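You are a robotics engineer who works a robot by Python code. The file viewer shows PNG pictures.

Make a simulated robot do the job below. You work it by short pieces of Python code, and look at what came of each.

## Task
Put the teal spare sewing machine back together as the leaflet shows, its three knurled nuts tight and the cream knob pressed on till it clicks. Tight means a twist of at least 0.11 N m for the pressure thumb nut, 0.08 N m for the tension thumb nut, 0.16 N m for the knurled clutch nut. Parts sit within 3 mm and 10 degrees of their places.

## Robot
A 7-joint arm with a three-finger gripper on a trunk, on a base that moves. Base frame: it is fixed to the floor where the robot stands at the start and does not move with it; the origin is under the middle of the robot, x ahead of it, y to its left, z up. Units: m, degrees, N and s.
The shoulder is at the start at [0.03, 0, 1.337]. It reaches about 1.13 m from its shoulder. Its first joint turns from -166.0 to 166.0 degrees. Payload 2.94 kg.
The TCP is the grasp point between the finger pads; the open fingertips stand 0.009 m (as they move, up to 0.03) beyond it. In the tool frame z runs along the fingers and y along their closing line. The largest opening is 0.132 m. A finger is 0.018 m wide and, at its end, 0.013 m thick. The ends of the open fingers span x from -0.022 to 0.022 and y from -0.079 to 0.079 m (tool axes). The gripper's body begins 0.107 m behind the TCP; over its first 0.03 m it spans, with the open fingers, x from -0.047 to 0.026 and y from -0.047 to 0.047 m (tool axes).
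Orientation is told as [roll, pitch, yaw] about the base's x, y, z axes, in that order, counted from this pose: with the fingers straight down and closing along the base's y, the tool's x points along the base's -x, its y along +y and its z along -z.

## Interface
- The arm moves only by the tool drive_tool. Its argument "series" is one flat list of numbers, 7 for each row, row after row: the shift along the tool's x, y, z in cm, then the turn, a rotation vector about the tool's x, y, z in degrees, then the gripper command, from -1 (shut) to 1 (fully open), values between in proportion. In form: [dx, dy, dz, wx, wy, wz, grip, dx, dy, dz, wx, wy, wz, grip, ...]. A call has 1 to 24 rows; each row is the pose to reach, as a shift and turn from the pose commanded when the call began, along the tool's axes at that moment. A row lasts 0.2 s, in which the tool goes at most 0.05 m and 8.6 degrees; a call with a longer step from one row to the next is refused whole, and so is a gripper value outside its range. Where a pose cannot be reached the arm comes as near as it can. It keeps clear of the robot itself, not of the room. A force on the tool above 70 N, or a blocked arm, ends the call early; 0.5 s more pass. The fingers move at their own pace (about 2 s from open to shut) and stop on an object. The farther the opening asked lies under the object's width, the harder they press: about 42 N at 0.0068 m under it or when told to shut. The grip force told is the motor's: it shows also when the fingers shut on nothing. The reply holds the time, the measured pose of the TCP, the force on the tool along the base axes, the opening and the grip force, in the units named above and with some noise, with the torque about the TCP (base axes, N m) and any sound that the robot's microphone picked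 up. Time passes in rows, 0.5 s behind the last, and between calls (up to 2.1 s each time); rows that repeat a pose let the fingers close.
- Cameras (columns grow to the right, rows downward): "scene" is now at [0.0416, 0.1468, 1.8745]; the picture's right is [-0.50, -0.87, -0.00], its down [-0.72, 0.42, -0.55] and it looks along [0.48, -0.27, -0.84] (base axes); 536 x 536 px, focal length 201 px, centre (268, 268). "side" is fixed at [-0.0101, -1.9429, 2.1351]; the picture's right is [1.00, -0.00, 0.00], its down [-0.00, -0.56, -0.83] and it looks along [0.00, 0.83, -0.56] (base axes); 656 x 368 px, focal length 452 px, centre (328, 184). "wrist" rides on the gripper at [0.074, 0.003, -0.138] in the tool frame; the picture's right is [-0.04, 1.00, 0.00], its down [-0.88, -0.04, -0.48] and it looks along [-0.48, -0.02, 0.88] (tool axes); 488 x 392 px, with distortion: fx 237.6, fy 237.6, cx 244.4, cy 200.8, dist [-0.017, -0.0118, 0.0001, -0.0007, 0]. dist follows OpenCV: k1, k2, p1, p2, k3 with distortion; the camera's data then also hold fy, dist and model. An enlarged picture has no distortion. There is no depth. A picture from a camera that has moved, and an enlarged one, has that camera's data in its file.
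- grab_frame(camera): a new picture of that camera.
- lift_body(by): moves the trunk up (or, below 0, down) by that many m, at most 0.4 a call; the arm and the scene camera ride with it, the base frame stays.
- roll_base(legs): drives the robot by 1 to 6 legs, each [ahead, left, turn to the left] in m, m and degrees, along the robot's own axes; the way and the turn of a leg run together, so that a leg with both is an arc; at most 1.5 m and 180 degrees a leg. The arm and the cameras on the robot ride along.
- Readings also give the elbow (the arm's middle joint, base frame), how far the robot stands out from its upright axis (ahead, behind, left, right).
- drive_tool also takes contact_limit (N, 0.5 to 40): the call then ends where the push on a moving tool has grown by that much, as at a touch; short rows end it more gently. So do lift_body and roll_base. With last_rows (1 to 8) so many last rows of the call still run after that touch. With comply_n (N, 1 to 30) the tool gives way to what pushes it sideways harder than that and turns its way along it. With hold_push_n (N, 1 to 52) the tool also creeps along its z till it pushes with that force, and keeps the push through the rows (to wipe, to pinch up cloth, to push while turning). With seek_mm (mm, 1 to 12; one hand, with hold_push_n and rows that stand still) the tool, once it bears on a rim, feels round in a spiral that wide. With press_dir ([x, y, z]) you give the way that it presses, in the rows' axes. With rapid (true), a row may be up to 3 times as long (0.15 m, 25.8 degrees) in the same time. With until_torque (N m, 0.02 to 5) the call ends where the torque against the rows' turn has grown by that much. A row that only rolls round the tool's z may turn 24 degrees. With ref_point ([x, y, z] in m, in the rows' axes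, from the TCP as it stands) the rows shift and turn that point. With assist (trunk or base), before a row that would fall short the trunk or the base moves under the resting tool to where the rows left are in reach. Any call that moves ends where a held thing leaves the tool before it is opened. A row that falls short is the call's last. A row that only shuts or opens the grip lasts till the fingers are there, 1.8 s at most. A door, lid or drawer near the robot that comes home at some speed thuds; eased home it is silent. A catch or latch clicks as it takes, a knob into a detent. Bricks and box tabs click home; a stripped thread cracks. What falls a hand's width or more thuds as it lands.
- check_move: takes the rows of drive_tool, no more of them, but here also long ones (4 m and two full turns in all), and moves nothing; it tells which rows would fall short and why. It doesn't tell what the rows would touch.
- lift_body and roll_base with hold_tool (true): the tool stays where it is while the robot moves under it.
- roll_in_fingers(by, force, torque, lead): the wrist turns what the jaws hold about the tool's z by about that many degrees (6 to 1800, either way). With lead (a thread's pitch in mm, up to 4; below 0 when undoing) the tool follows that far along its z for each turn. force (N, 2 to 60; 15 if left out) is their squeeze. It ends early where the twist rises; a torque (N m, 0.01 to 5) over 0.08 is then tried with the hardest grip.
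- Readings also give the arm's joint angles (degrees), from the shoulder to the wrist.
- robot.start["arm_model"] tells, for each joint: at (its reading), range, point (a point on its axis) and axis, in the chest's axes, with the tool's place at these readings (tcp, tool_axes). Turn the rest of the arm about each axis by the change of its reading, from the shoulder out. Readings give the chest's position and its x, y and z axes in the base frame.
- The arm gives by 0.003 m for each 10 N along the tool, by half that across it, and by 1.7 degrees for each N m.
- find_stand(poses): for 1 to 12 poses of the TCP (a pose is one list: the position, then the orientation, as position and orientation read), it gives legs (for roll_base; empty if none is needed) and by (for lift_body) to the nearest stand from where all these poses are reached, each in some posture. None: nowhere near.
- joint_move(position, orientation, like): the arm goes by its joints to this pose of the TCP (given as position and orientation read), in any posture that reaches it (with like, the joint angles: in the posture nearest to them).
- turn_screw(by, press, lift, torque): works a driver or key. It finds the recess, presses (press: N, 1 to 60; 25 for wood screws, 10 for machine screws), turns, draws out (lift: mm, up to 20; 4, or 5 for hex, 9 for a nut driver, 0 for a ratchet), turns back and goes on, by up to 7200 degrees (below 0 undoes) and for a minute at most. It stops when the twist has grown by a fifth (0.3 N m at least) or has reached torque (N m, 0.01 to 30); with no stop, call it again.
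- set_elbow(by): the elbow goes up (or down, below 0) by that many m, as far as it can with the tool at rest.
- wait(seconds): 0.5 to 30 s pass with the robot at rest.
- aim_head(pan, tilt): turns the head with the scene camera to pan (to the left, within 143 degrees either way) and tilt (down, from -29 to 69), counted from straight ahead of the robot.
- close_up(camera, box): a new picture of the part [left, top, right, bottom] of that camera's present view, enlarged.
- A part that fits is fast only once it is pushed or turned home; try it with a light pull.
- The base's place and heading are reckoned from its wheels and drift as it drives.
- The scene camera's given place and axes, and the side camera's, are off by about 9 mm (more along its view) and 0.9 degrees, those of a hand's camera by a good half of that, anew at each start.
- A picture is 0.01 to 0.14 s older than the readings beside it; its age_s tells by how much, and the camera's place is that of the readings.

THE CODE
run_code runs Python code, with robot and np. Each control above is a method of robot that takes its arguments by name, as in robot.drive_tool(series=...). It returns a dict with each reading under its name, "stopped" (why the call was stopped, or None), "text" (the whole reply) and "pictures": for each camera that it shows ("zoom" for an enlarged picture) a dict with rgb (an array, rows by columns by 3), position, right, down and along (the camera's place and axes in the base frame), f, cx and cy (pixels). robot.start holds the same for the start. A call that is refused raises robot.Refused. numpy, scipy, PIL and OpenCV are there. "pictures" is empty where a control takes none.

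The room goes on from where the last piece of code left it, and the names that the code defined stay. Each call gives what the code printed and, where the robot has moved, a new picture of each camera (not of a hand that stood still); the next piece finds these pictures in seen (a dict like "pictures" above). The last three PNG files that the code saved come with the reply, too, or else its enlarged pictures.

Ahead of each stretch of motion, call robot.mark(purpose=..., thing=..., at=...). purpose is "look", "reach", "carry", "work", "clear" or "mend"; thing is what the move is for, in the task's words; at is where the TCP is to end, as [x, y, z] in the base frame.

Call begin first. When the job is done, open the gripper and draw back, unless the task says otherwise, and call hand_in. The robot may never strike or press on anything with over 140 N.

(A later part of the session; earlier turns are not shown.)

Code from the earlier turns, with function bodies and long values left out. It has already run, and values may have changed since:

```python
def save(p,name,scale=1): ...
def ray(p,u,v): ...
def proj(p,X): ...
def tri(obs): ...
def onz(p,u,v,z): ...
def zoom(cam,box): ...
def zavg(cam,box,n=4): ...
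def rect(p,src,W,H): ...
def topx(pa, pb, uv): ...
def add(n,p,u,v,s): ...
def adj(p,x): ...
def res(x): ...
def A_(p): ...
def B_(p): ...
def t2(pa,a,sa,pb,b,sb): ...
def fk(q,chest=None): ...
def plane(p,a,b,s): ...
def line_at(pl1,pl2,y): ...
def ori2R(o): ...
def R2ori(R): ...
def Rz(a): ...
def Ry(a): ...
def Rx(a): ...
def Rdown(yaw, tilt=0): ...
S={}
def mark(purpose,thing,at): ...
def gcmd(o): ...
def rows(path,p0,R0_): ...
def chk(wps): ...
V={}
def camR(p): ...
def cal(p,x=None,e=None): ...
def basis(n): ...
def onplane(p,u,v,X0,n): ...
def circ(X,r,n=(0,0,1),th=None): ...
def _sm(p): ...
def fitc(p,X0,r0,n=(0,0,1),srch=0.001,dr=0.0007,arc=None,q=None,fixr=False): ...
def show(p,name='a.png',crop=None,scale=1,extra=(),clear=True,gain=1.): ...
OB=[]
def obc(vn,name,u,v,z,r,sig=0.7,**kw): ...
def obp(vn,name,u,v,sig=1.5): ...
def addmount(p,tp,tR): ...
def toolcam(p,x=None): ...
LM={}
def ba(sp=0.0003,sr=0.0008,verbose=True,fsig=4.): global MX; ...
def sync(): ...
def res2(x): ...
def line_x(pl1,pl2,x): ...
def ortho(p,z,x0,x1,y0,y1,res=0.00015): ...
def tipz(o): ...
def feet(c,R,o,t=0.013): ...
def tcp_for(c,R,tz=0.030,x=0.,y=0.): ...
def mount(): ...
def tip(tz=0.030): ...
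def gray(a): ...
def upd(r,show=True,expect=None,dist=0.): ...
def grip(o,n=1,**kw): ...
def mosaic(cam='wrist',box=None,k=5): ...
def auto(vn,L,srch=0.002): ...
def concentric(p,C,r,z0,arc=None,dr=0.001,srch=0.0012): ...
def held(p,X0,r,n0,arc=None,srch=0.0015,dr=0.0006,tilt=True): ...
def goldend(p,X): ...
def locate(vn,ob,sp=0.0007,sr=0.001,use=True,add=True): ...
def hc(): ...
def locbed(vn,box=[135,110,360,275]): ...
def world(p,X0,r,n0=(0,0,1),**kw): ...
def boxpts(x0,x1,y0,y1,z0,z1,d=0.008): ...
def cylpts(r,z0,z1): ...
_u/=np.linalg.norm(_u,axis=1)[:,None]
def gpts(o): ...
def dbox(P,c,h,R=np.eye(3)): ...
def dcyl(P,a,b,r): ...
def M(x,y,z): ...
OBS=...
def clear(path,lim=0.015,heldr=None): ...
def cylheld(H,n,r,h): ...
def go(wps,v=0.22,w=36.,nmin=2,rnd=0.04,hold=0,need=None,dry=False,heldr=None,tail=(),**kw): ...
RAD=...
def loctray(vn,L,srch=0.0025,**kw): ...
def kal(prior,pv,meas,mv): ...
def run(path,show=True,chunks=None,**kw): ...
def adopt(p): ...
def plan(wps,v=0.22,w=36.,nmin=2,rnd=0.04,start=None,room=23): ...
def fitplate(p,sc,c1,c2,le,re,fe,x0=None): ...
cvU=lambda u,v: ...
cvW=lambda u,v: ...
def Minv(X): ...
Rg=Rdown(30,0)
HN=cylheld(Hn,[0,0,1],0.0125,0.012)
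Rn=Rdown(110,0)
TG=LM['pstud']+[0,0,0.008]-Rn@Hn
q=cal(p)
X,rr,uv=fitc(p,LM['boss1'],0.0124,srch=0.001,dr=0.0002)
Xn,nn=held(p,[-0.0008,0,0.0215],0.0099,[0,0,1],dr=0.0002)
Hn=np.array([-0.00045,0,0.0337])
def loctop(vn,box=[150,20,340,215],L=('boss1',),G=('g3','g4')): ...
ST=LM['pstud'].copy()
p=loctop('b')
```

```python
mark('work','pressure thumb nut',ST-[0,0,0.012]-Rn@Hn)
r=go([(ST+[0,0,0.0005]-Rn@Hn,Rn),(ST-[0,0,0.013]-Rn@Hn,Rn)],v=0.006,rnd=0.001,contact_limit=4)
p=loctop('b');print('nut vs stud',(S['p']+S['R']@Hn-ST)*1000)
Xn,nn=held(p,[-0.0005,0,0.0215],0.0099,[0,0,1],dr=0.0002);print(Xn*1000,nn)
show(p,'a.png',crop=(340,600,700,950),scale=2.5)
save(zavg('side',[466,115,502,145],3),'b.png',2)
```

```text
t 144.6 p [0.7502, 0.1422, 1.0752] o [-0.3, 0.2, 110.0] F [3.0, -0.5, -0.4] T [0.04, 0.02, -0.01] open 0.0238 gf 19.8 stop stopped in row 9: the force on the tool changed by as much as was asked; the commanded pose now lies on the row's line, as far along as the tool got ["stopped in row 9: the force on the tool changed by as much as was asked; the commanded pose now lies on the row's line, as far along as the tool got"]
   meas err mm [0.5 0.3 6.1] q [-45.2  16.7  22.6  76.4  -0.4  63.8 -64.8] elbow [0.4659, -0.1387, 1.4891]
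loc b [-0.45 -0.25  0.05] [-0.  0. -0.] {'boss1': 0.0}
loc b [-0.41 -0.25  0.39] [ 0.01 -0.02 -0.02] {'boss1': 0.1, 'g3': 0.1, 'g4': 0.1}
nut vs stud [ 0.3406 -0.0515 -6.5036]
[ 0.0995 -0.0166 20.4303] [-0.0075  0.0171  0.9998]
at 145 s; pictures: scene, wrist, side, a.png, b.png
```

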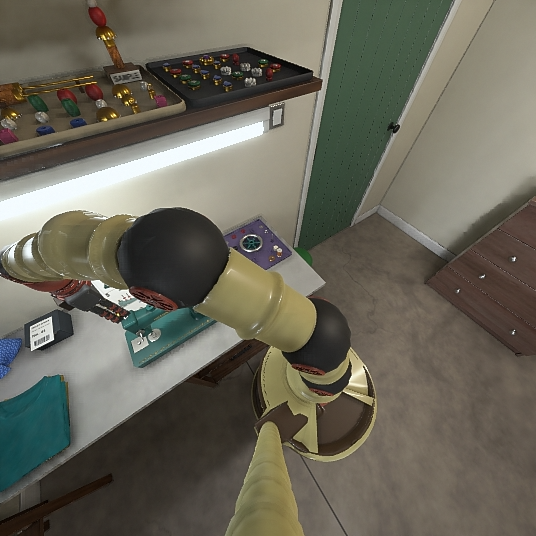

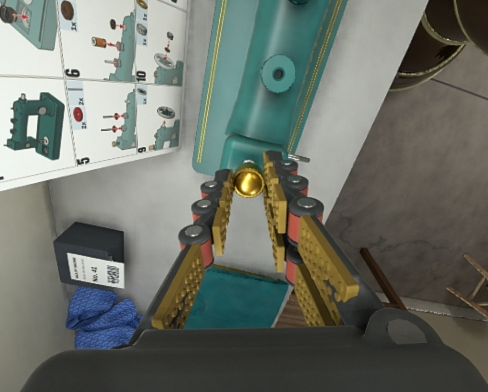

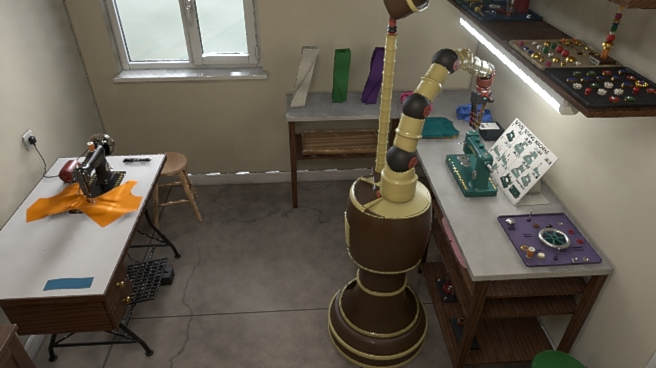

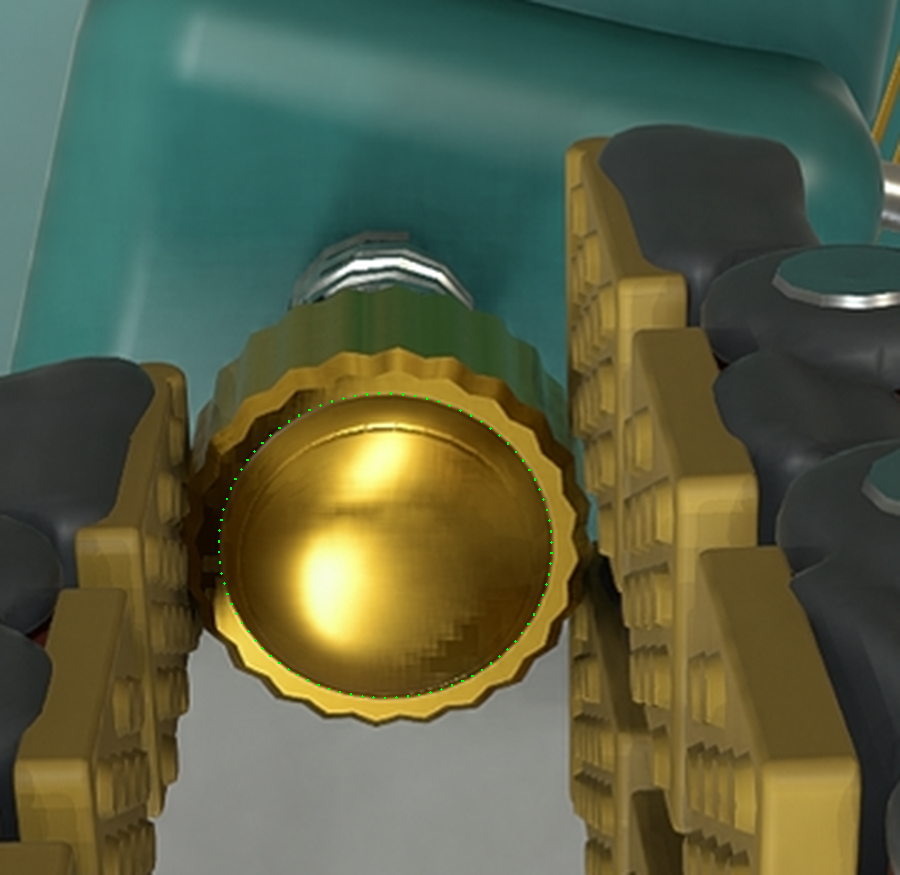

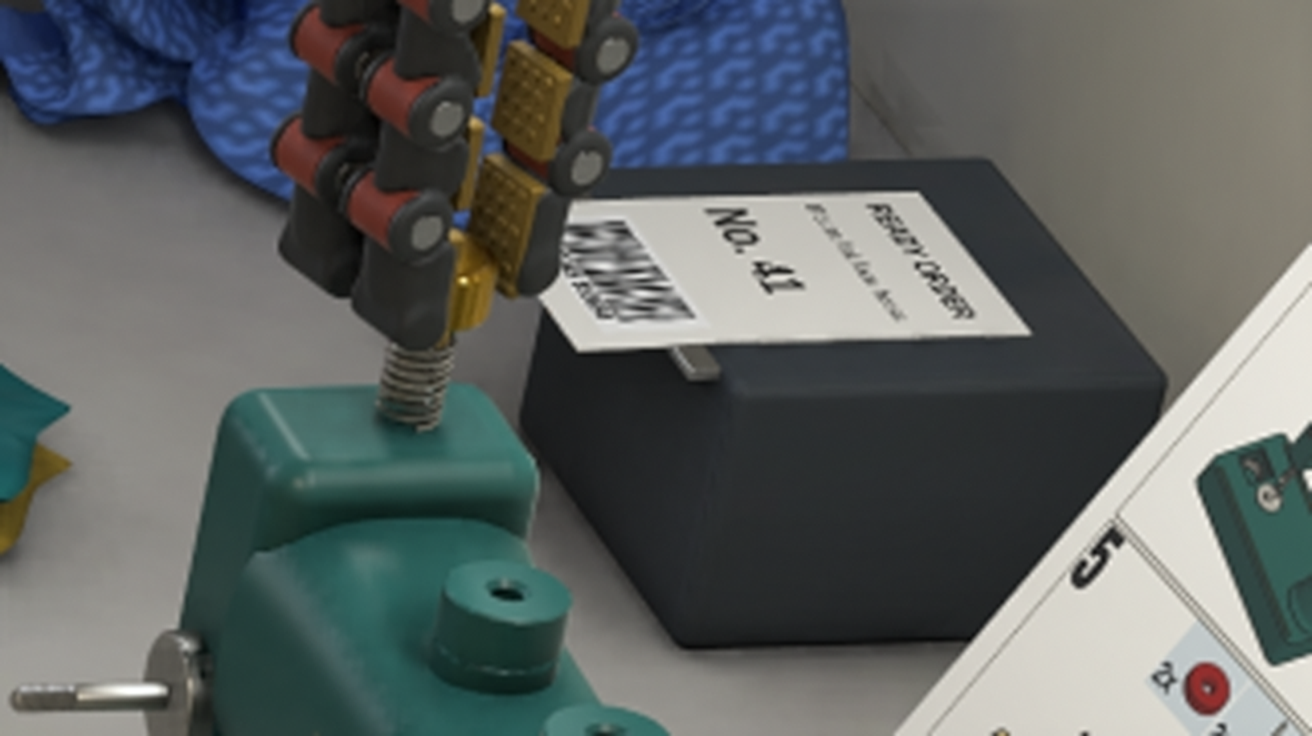

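```python
def twist(ang,step=12.,shift=(0,0,0),ref=(0,0,0),hold=0,**kw):
    n=int(np.ceil(abs(ang)/step));sh=S['R'].T@np.array(shift)*100;ser=[]
    for k in range(1,n+1): ser+=[float(sh[0]),float(sh[1]),float(sh[2]),0,0,float(ang*k/n),gcmd(S['g'])]
    ser+=ser[-7:]*hold
    if np.any(ref):kw['ref_point']=[float(v) for v in ref]
    r=robot.drive_tool(series=ser,**kw);upd(r);S['cp']=(S['p'],0.003**2);S['c'],S['cv']=S['p'].copy(),0.0007**2;print('q',S['q']);return r
z0=S['p'][2]
r=twist(216,step=12,shift=(0.0003,0,0),ref=(-0.0004,0,0),hold=2,hold_push_n=4,until_torque=0.1)
print('dz',(S['p'][2]-z0)*1000)
p=V['c']=mosaic('wrist',[30,20,420,270],4);q=cal(p)
show(p,'a.png',extra=[proj(q,LM[n]) for n in('boss1','boss2','g1','g2','g3','g4')])
save(zavg('side',[466,115,502,145],3),'b.png',2)
```

```text
t 148.7 p [0.7494, 0.1434, 1.0743] o [0.1, -0.2, -105.9] F [-0.3, -3.1, 3.8] T [-0.05, 0.01, 0.06] open 0.0238 gf 19.8 stop None ['mean force: [-0.51, -2.78, 3.93]']
q [-45.2  17.3  22.5  75.7  -0.2  64.4 151. ]
dz -0.9593324698207173
at 149 s; pictures: scene, wrist, side, a.png, b.png
```

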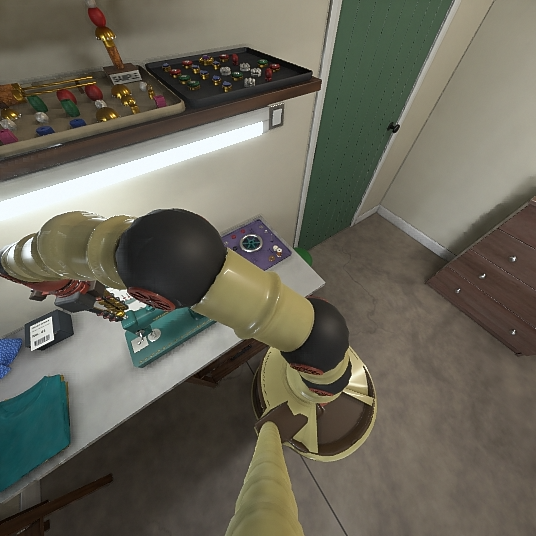

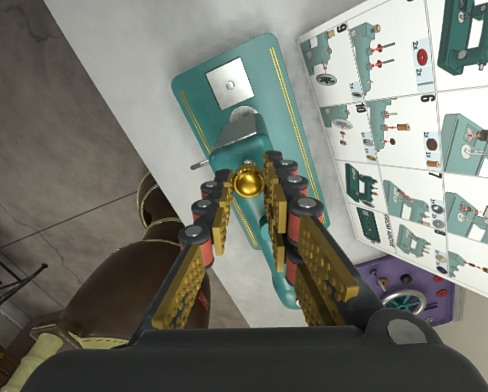

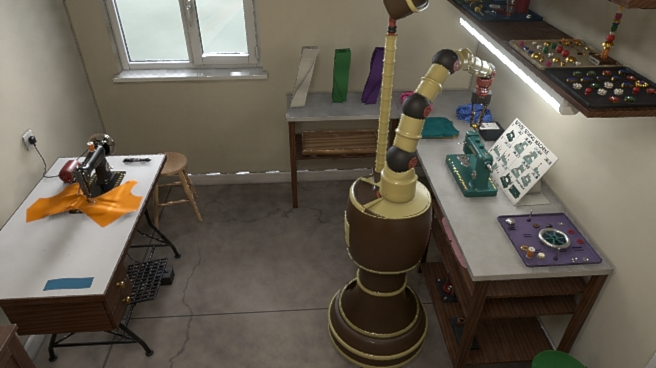

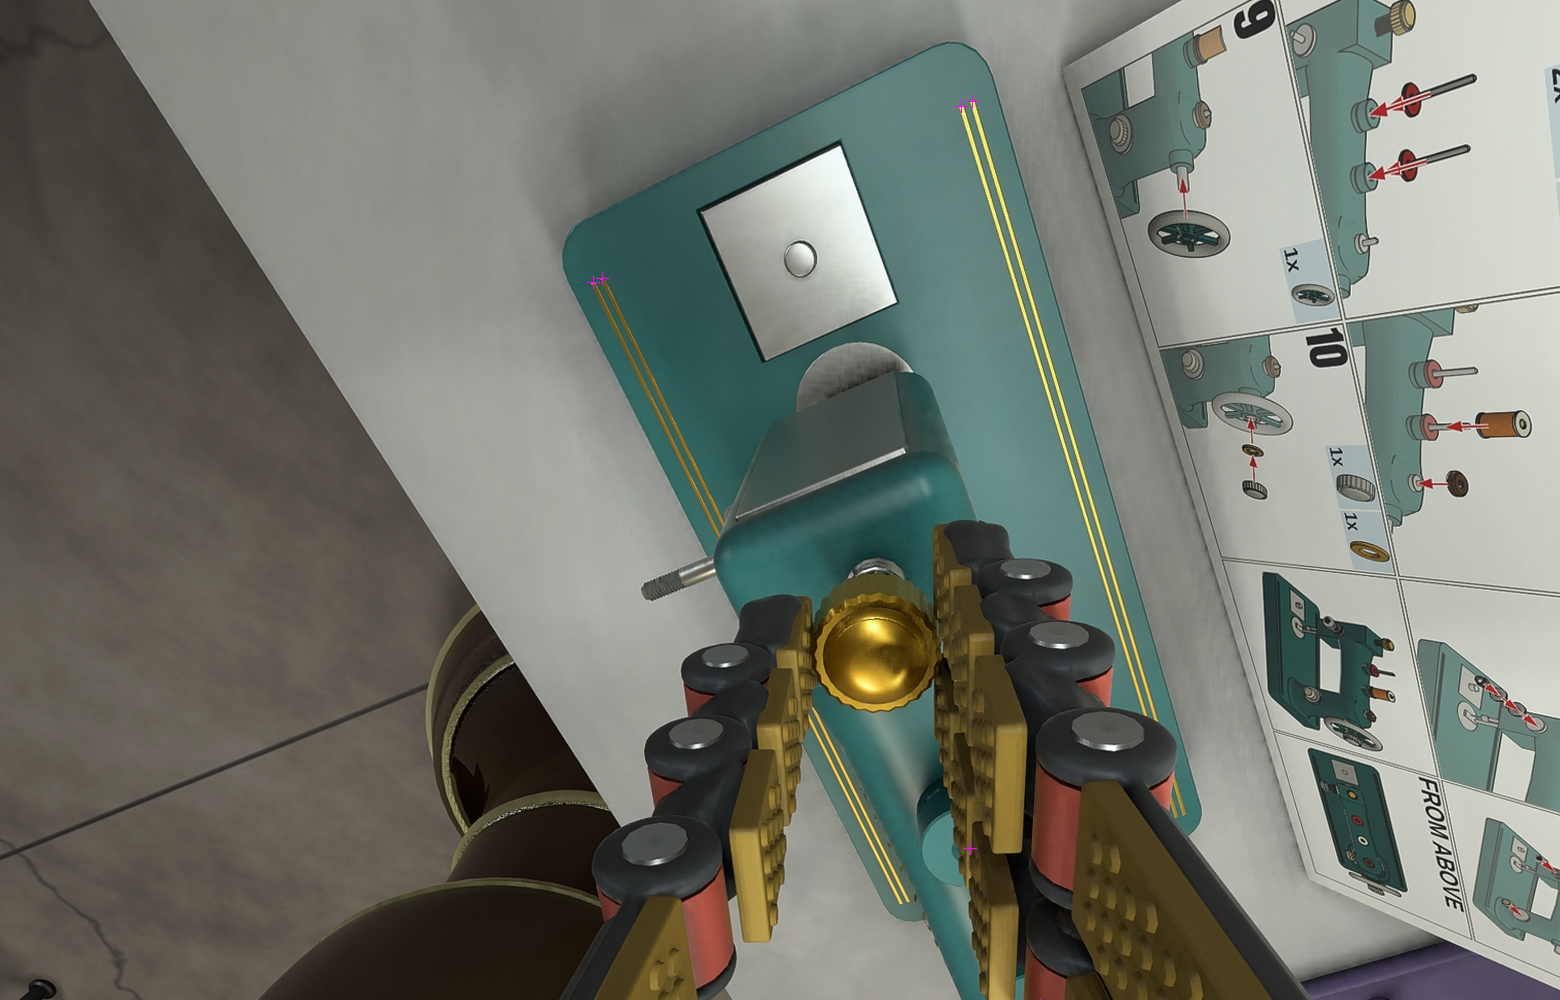

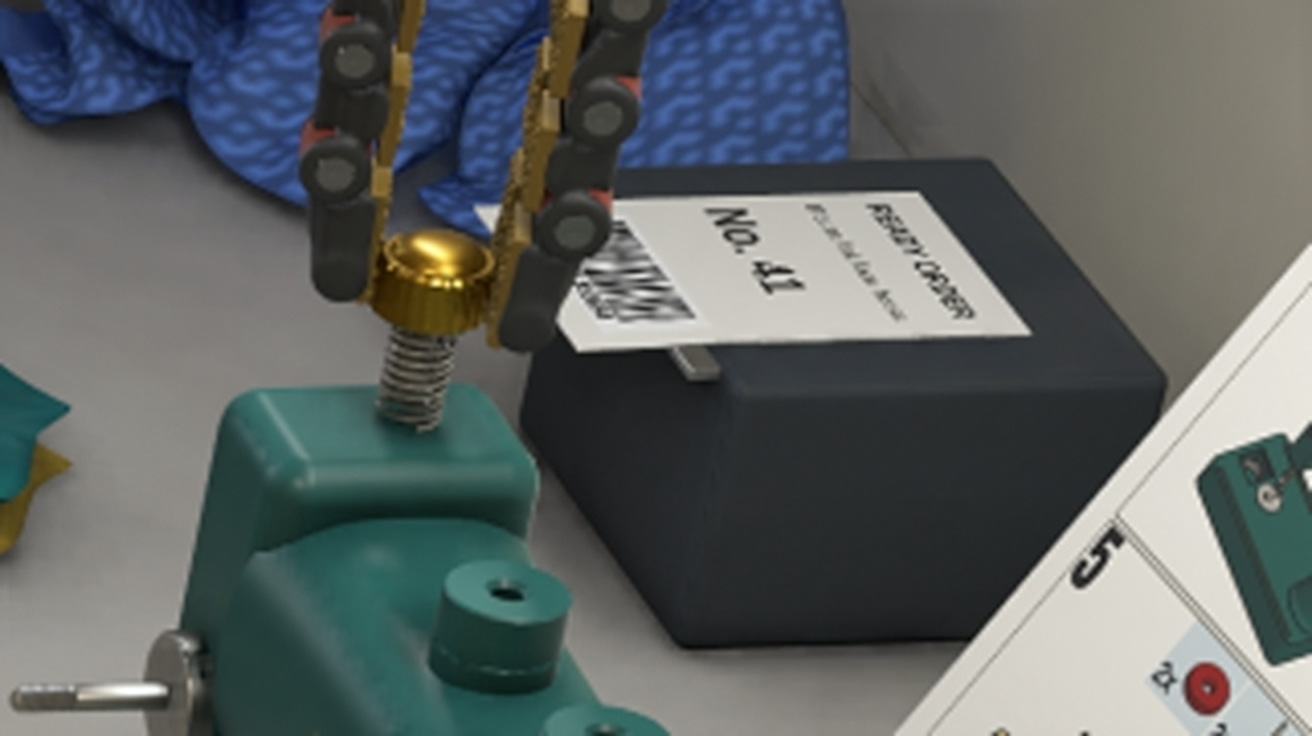

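```python
def sidez(box=[466,115,502,145]): return zavg('side',box,4)
sA=sidez()
locate('c',[(n,goldend(V['c'],LM[n])) for n in('g1','g2','g3','g4')],add=False);print('nut vs stud',(S['p']+S['R']@Hn-ST)*1000)
def roll(**kw):
    r=robot.roll_in_fingers(**kw);upd(r);S['cp']=(S['p'],0.003**2);S['c'],S['cv']=S['p'].copy(),0.0007**2;S['g']=r['opening'];print('q',S['q'],{k:v for k,v in r.items() if k not in('text','pictures','time','position','orientation','contact_force','ft_torque','opening','grasp_force','joint angles','elbow','trunk travel left (down, up)','robot x, y, heading','stands out','chest position','chest axes','head pan, tilt')});return r
r=roll(by=720,force=15,torque=0.15,lead=1.25)
sB=sidez();save(sB,'b.png',2)
p=V['d']=mosaic('wrist',[100,20,400,270],4);show(p,'a.png')
```

```text
loc c [ 0.07 -0.33  0.13] [-0.01 -0.    0.  ] {'g1': 0.1, 'g2': 0.1, 'g3': 0.0, 'g4': 0.1}
nut vs stud [-0.1454 -0.1797 -7.3326]
t 195.4 p [0.7489, 0.1437, 1.0728] o [-0.6, -1.0, -106.1] F [-1.2, -0.3, 1.0] T [0.05, -0.01, -0.03] open 0.0355 gf 0.1 stop None ['mean force: [0.21, 0.24, -0.09]', 'fingers rolled: 720.0', 'strokes: 5']
q [-45.1  17.9  22.1  75.5   0.1  65.2 150.9] {'stopped': None, 'mean force': [0.21, 0.24, -0.09], 'fingers rolled': 720.0, 'strokes': 5}
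at 195 s; pictures: scene, wrist, side, b.png, a.png
```

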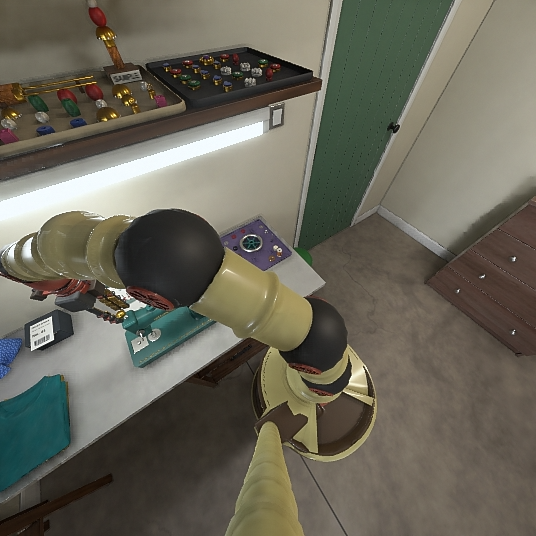

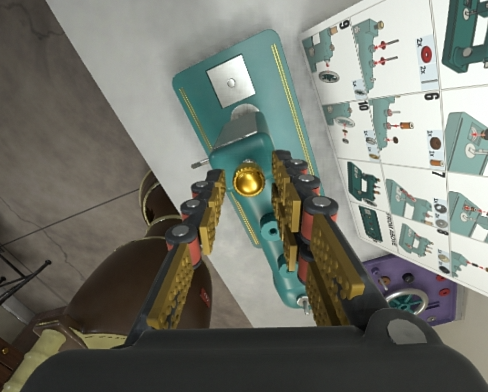

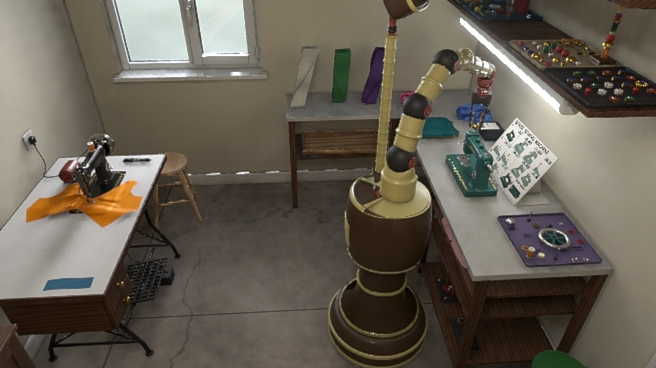

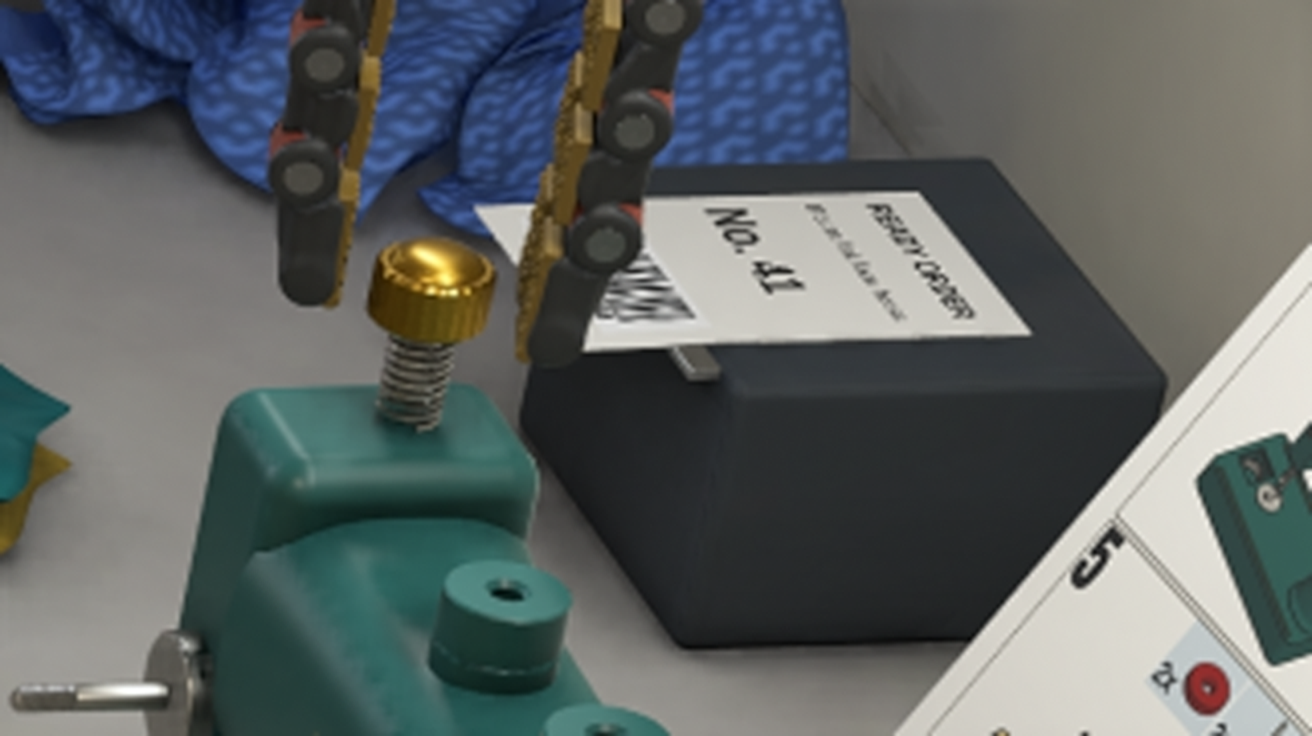

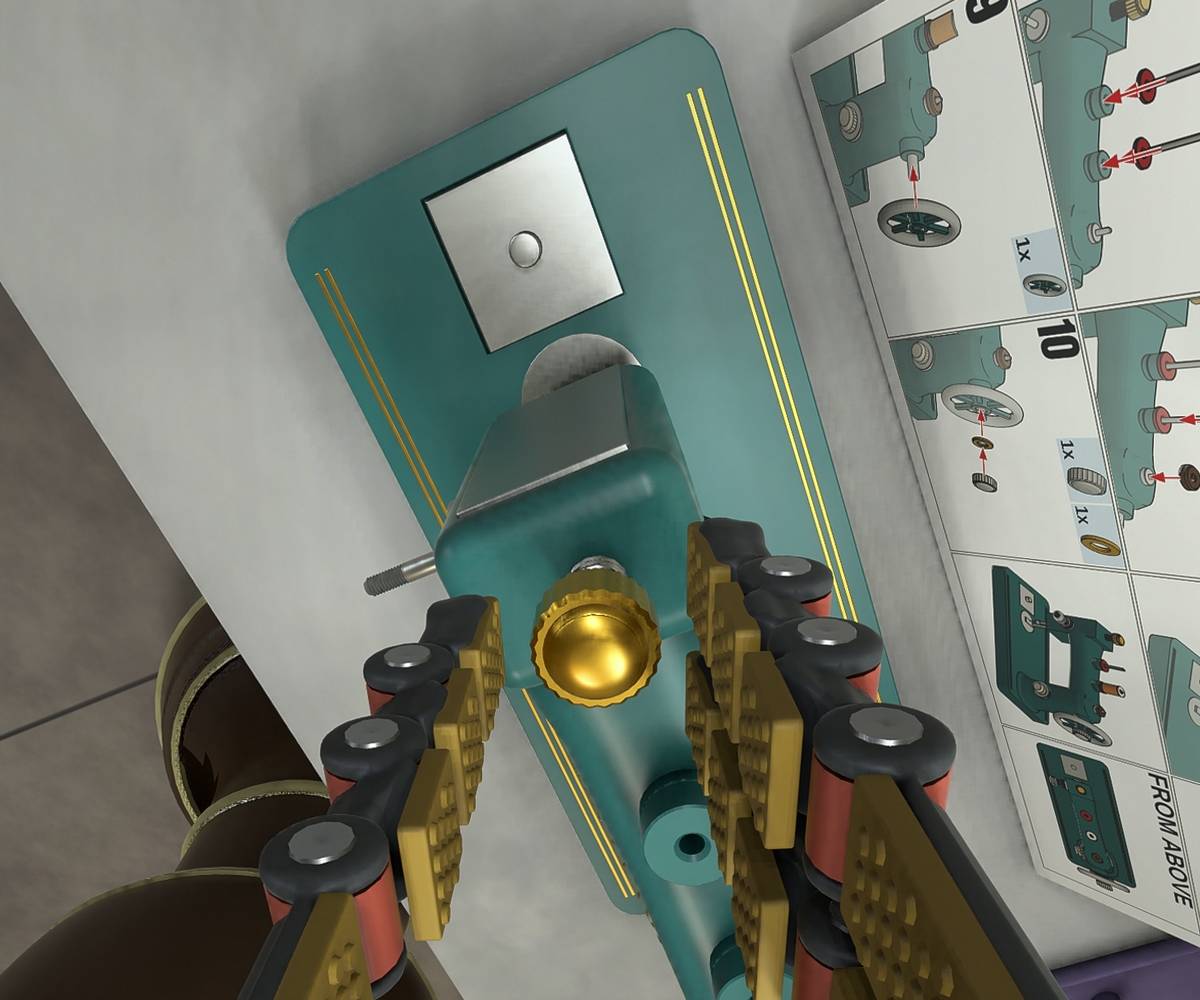

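```python
r=roll(by=1800,force=15,torque=0.15,lead=1.0)
sC=sidez();save(sC,'b.png',2)
p=V['d']=mosaic('wrist',[100,20,400,270],4);show(p,'a.png')
```

```text
t 238.6 p [0.7488, 0.1429, 1.0713] o [-0.8, 1.0, -7.5] F [0.9, 0.1, 0.5] T [-0.01, -0.04, 0.03] open 0.0361 gf 0.1 stop the twist at the wrist rose to the torque asked for ['mean force: [-0.2, 0.7, 0.04]', 'fingers rolled: 490.0', 'strokes: 5', 'stopped: the twist at the wrist rose to the torque asked for']
q [-44.9  17.9  22.2  75.5   0.4  65.1  52.1] {'stopped': 'the twist at the wrist rose to the torque asked for', 'mean force': [-0.2, 0.7, 0.04], 'fingers rolled': 490.0, 'strokes': 5}
at 239 s; pictures: scene, wrist, side, b.png, a.png
```

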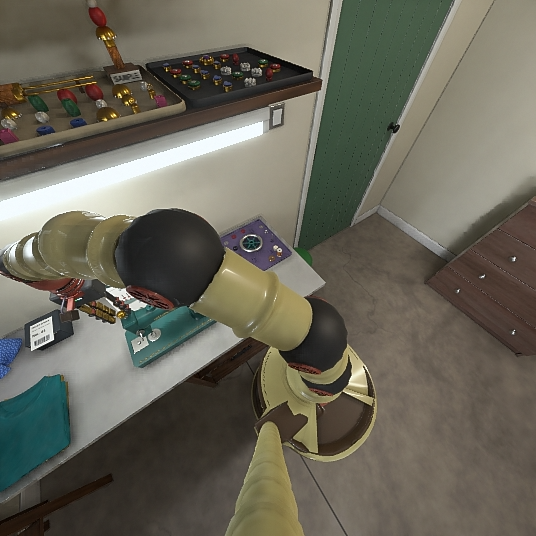

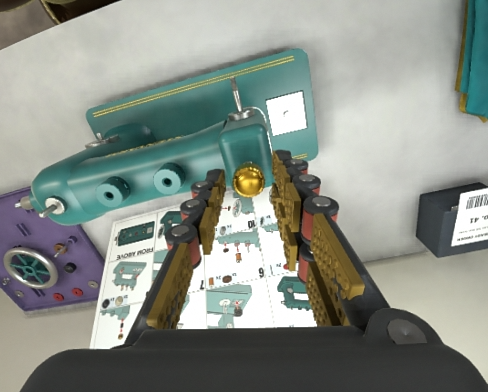

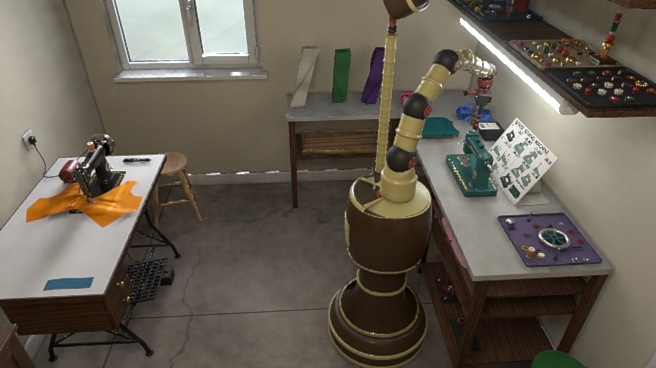

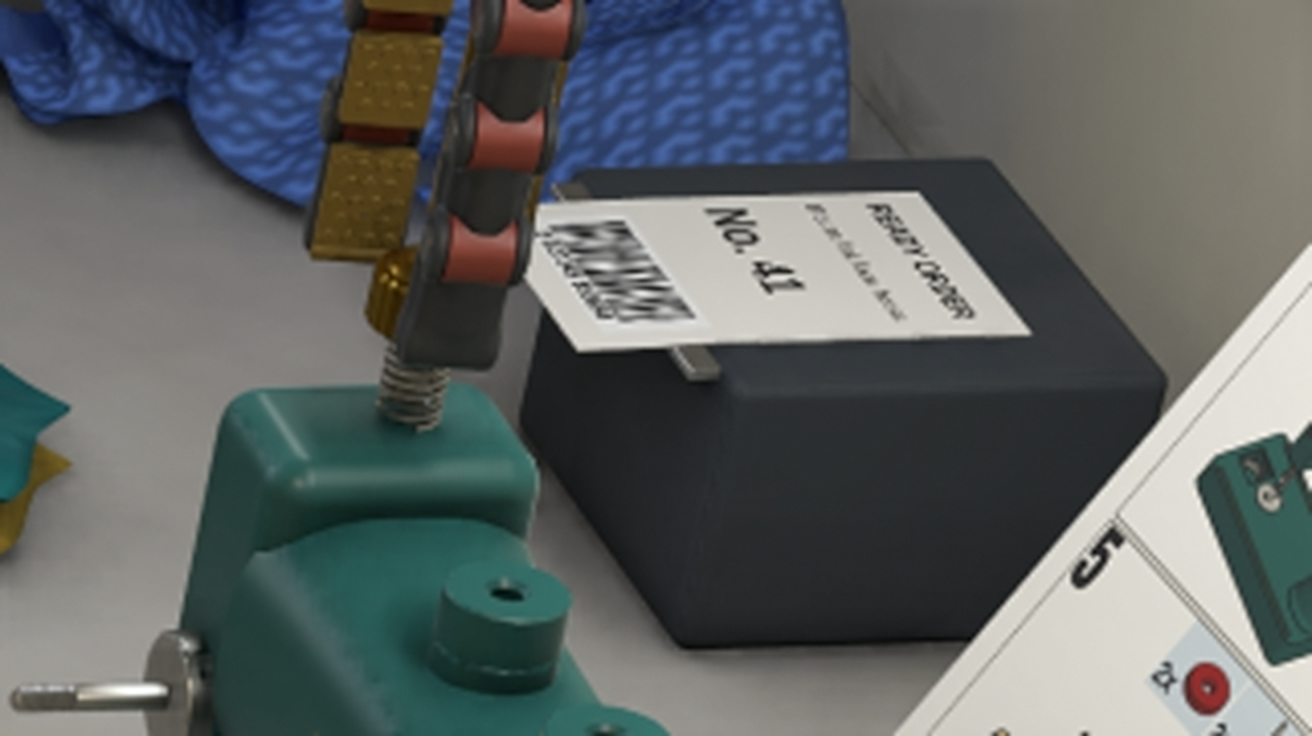

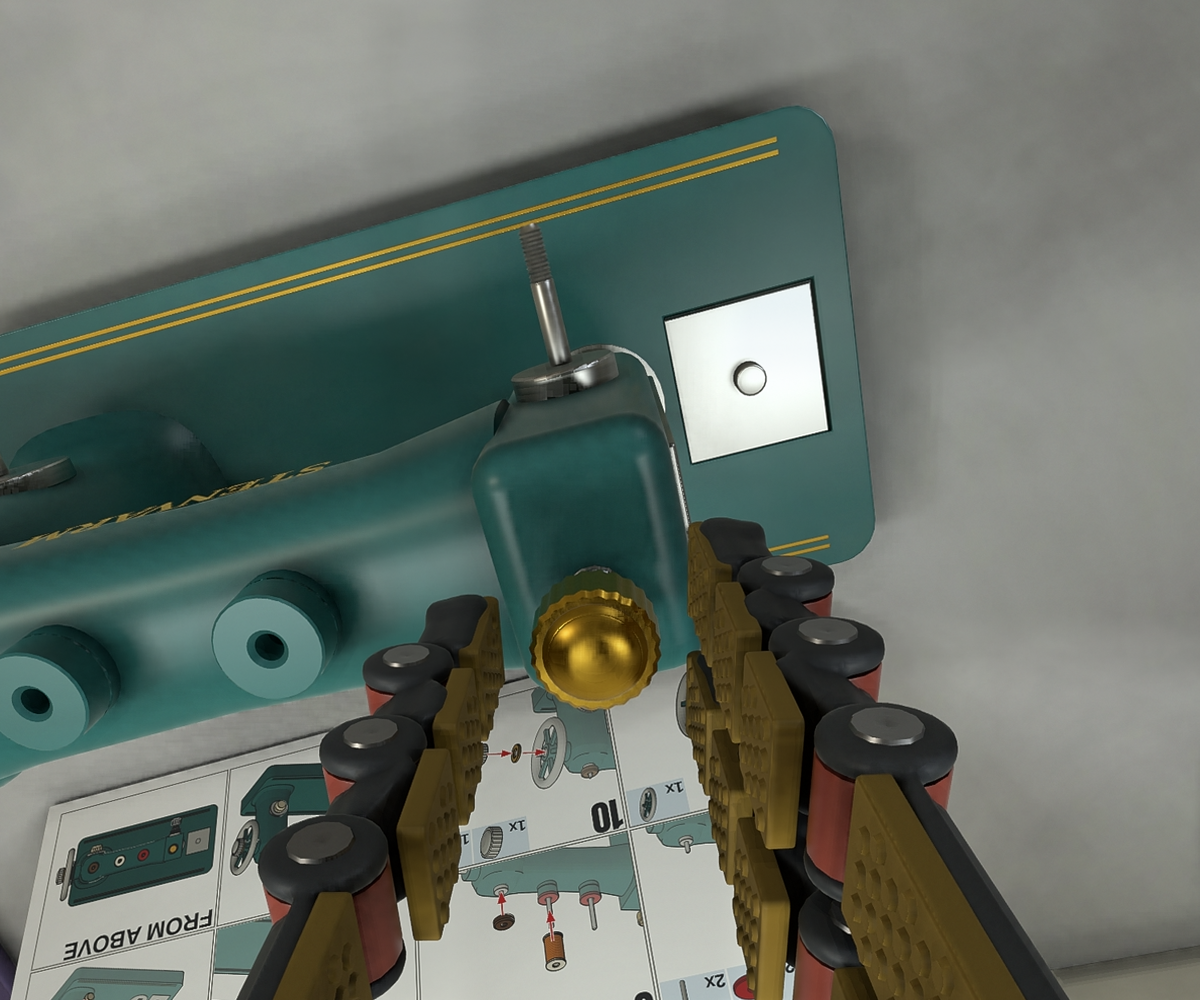

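```python
OBS['pnut']=lambda P:dcyl(P,[LM['pstud'][0],LM['pstud'][1],1.0376],[LM['pstud'][0],LM['pstud'][1],1.053],.0125)
OBS['cnut']=lambda P:dcyl(P,[.8437,-.3153,.78],[.8437,-.3153,.801],.02)
Rg=Rdown(4,45);HT=np.array([-0.009,0,0.009])
print(LM['pin1'],LM['hold1'],LM['pin2'],LM['hold2'])
PG=LM['pin1']-Rg@HT
mark('reach','first spool pin',PG)
xt=S['R'][:,0]
wps=[(S['p']+xt*0.05+[0,0,0.008],S['R']),([0.665,0.05,1.08],Rdown(0,15),0.02),([0.70,-0.26,1.0],Rdown(4,38)),(PG-Rg[:,2]*0.09,Rg),(PG-Rg[:,2]*0.035,Rg)]
chk(wps+[(PG,Rg),(LM['pin2']-Rg@HT,Rg),(LM['boss1']+[0,0,0.07]-Rg@HT,Rg),(LM['boss2']+[0,0,0.045]-Rg@HT,Rg)])
go(wps,v=0.245,w=40,rnd=0.08,hold=1,need=0.003)
p=V['e']=mosaic('wrist',[60,50,400,260],5);q=cal(p)
show(p,'a.png',extra=[proj(q,LM[n]) for n in('pin1','hold1','tyre','cnut','wheel','discB','red1','red2')])
```

```text
[ 0.9333 -0.3003  0.8438] [ 0.9334 -0.3001  0.7935] [ 0.9547 -0.554   0.844 ] [ 0.9546 -0.5541  0.7936]
every row is in reach
clearance {'pstud': (0.0126, 1), 'pin1': (0.0146, 20), 'pspring': (0.0126, 0), 'pnut': (0.0055, 0)} rows 21
t 243.2 p [0.8947, -0.3035, 0.8686] o [0.0, -45.2, 3.6] F [0.1, -0.2, 0.3] T [-0.02, -0.03, 0.01] open 0.02 gf 0.1 stop None []
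   meas err mm [-1.2 -0.6 -0.6] q [  1.2 -26.5  96.4  73.7 -23.   -9.6  19.1] elbow [0.4195, -0.3098, 1.3672]
at 243 s; pictures: scene, wrist, side, a.png
```

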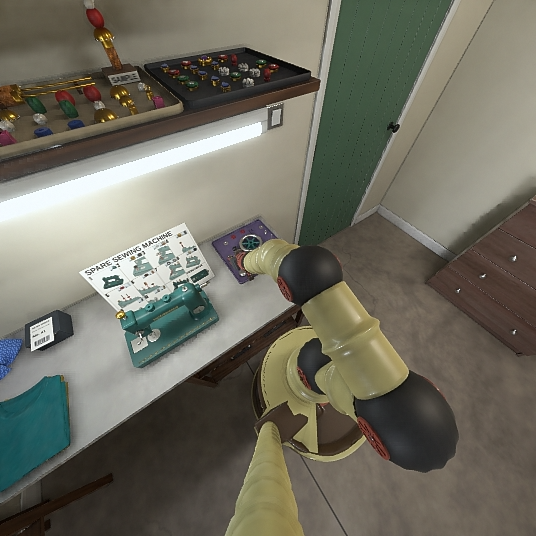

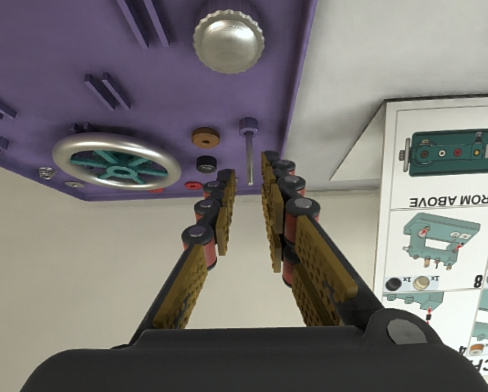

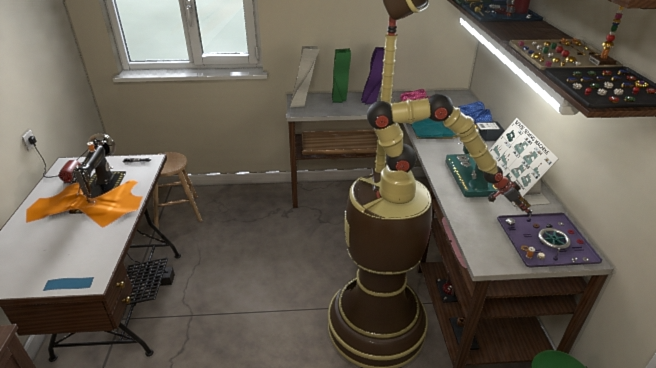

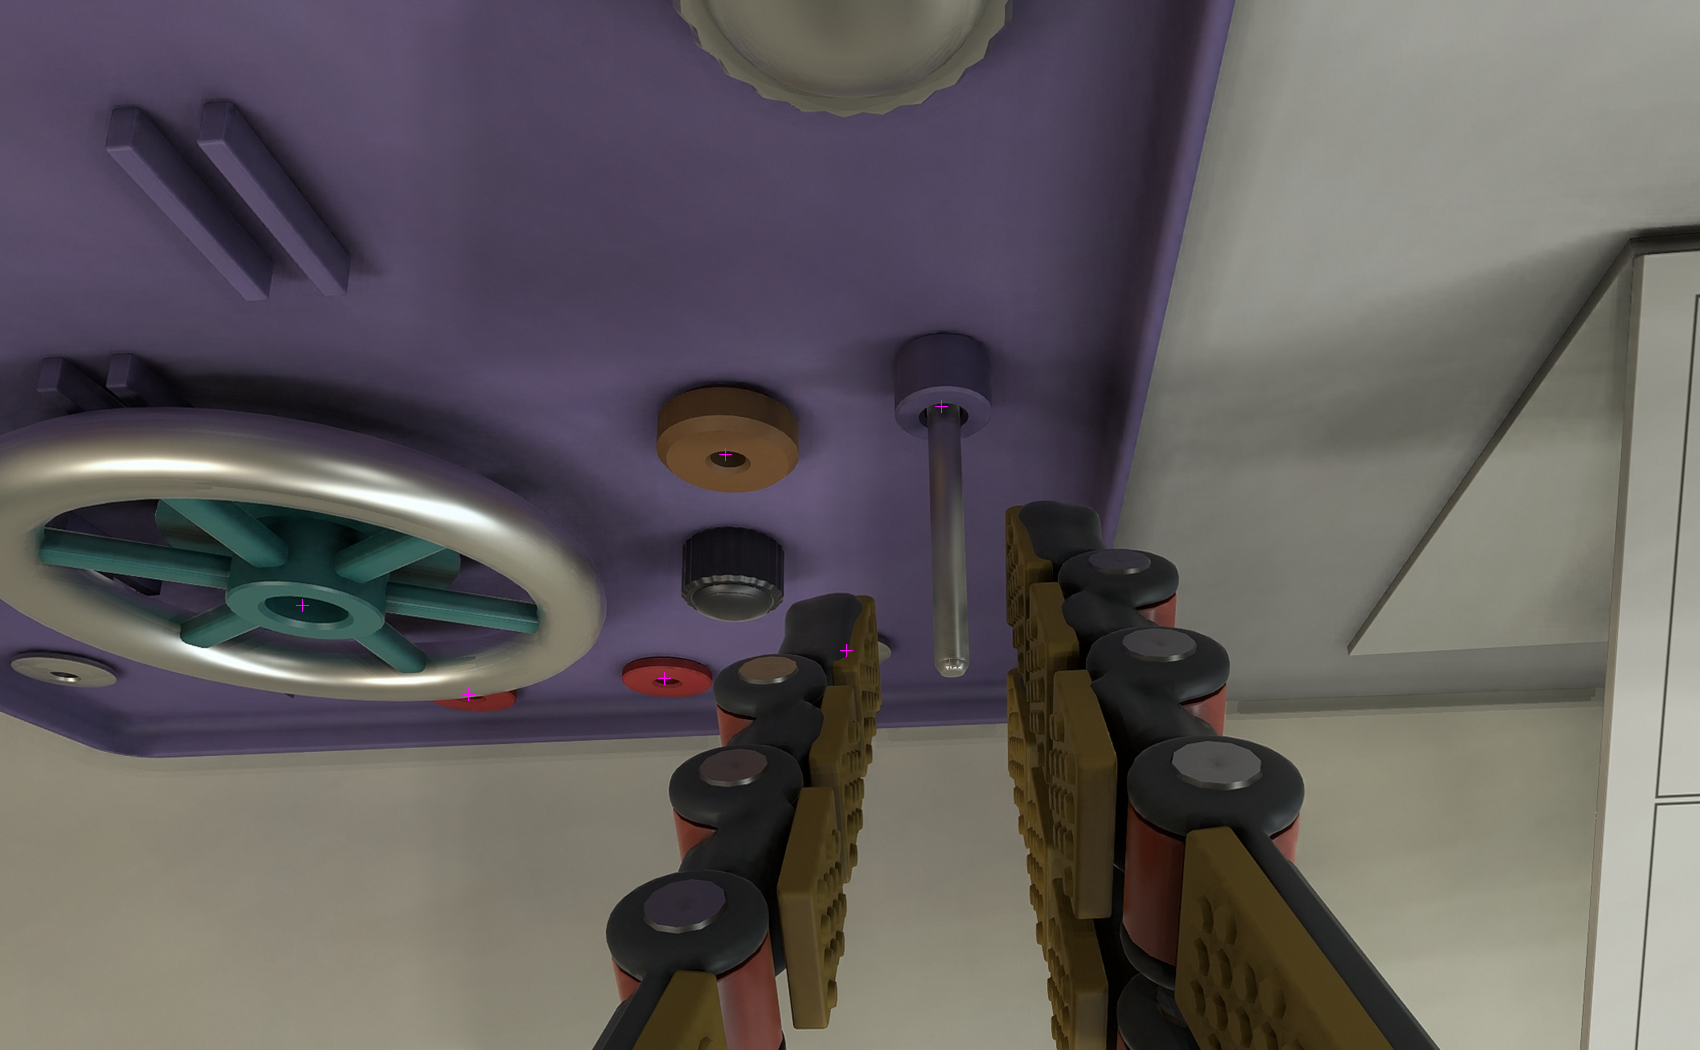

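```python
p=V['e']=mosaic('wrist',[40,5,300,215],5);cv=lambda u,v:(u+100,v+225)
auto('e',[('cnut',.01594),('tyre',.00345),('hold1',.0088),('red2',.0139),('wheel',.00835),('discA',.0129)],srch=0.002)
obp('e','pin1',*cv(953,668))
obc('e','tnut',*cv(733,598),0.7965,0.0095,dr=0.0008,srch=0.002);obc('A','tnut',1192,978,0.7965,0.0095,dr=0.0008)
s=ba(sp=0.0007,sr=0.0012,verbose=False);adopt(p)
q=cal(p);print(p['e'],{o[1]:round(float(np.hypot(*(proj(q,LM[o[1]])-o[2:4]))),1) for o in OB if o[0]=='e' and o[1] in LM})
for n in('pin1','hold1','tnut','boss1','discB'):print(n,LM[n])
show(p,'a.png')
```

```text
e cnut [0.6 1.3 0. ] 30.89
e tyre [1.7 0.3 0. ] 6.61
e hold1 [2.3 0.3 0. ] 17.93
e red2 [2.2 0.2 0. ] 28.19
e wheel [ 2.3 -0.3  0. ] 16.18
e discA [ 1.8 -0.3  0. ] 25.98
e tnut [ 1.0136 -0.348   0.7965] 20.81 [832.9 826.9]
A tnut [ 1.0099 -0.3476  0.7965] 20.62 [1196.4  980.2]
mount mm [-1.6   1.83 -3.15] +- [0.21 0.41 0.64] deg [-0.237 -0.511 -0.211] +- [0.052 0.046 0.048] cost 93.6 n 440
tips {'A': (0.1323, np.float64(0.0086)), 'B': (0.05, np.float64(0.0304)), 'C': (0.0418, np.float64(0.0303))}
[-0.0007 -0.0004 -0.0001  0.0001  0.0001  0.0005] {'cnut': 0.4, 'tyre': 0.3, 'hold1': 1.0, 'red2': 0.2, 'wheel': 0.4, 'discA': 0.3, 'pin1': 2.2, 'tnut': 0.2}
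pin1 [ 0.9334 -0.3002  0.8445]
hold1 [ 0.9334 -0.3001  0.7944]
tnut [ 1.009  -0.3479  0.7983]
boss1 [0.7503 0.0663 1.0158]
discB [ 1.0761 -0.3222  0.7861]
at 243 s; pictures: a.png
```

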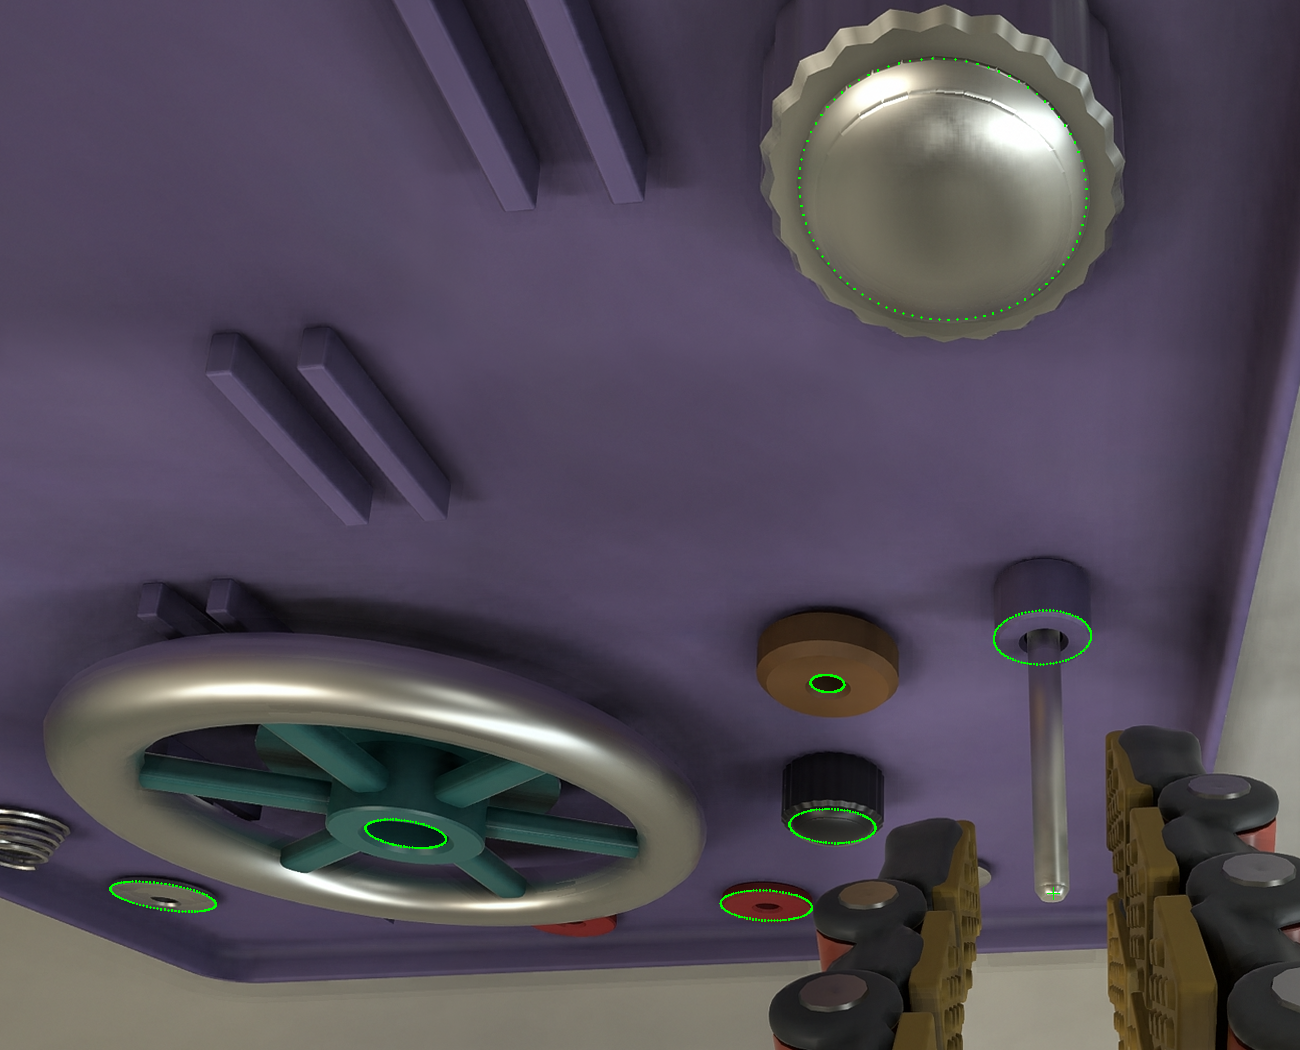

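```python
OB[:]=[o for o in OB if not(o[0]=='e' and o[1] in('cnut','pin1','tnut'))]
X,rr,uv=fitc(p,LM['cnut'],0.01594,arc=(165,15),dr=0.0001);obp('e','cnut',*uv,sig=1.5)
X,rr,uv=fitc(p,LM['tnut'],0.0103,arc=(165,15),dr=0.0001,srch=0.002);obp('e','tnut',*uv,sig=1.0)
s=ba(sp=0.0007,sr=0.0012,verbose=False);adopt(p)
for n in('pin1','hold1','tnut','boss1','discB','g1'):print(n,LM[n])
PG=LM['pin1']-Rg@HT
r=go([(PG,Rg)],v=0.04,hold=2,contact_limit=3)
def locpin(vn,L,box=[40,60,300,215]):
    p=V[vn]=mosaic('wrist',box,5);ob=[(n,fitc(p,LM[n],RAD[n],srch=0.002,dr=0.0002)[2]) for n in L];locate(vn,ob,add=False);return p
p=locpin('f',['tyre','hold1','wheel']);d=S['R'].T@(LM['pin1']-S['p']);print('top in tool',d*1000,S['R'].T@(LM['hold1']-S['p'])*1000)
show(p,'a.png',extra=[proj(cal(p),LM['pin1'])])
```

```text
mount mm [-1.62  1.85 -3.14] +- [0.21 0.41 0.63] deg [-0.229 -0.506 -0.22 ] +- [0.052 0.045 0.048] cost 92.4 n 438
tips {'A': (0.1323, np.float64(0.0086)), 'B': (0.05, np.float64(0.0304)), 'C': (0.0418, np.float64(0.0303))}
pin1 [ 0.9333 -0.3002  0.8446]
hold1 [ 0.9334 -0.3001  0.7943]
tnut [ 1.0103 -0.3472  0.7968]
boss1 [0.7503 0.0663 1.0158]
discB [ 1.0761 -0.3221  0.7861]
g1 [0.6634 0.2207 0.8196]
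t 245.7 p [0.9209, -0.3011, 0.8448] o [0.1, -45.0, 4.3] F [-0.7, -1.5, 0.7] T [-0.01, -0.01, 0.0] open 0.02 gf 0.1 stop None ['mean force: [-0.33, 0.29, 0.13]']
   meas err mm [ 0.3  0.1 -0.1] q [  1.  -18.1  95.4  67.5 -21.5 -10.5  17.4] elbow [0.4582, -0.3094, 1.351]
loc f [-0.42  0.01  0.1 ] [-0.02 -0.01  0.01] {'tyre': 0.9, 'hold1': 0.8, 'wheel': 0.1}
top in tool [-9.1307 -0.12    9.1935] [26.3762 -0.0069 44.8157]
at 246 s; pictures: scene, wrist, side, a.png
```

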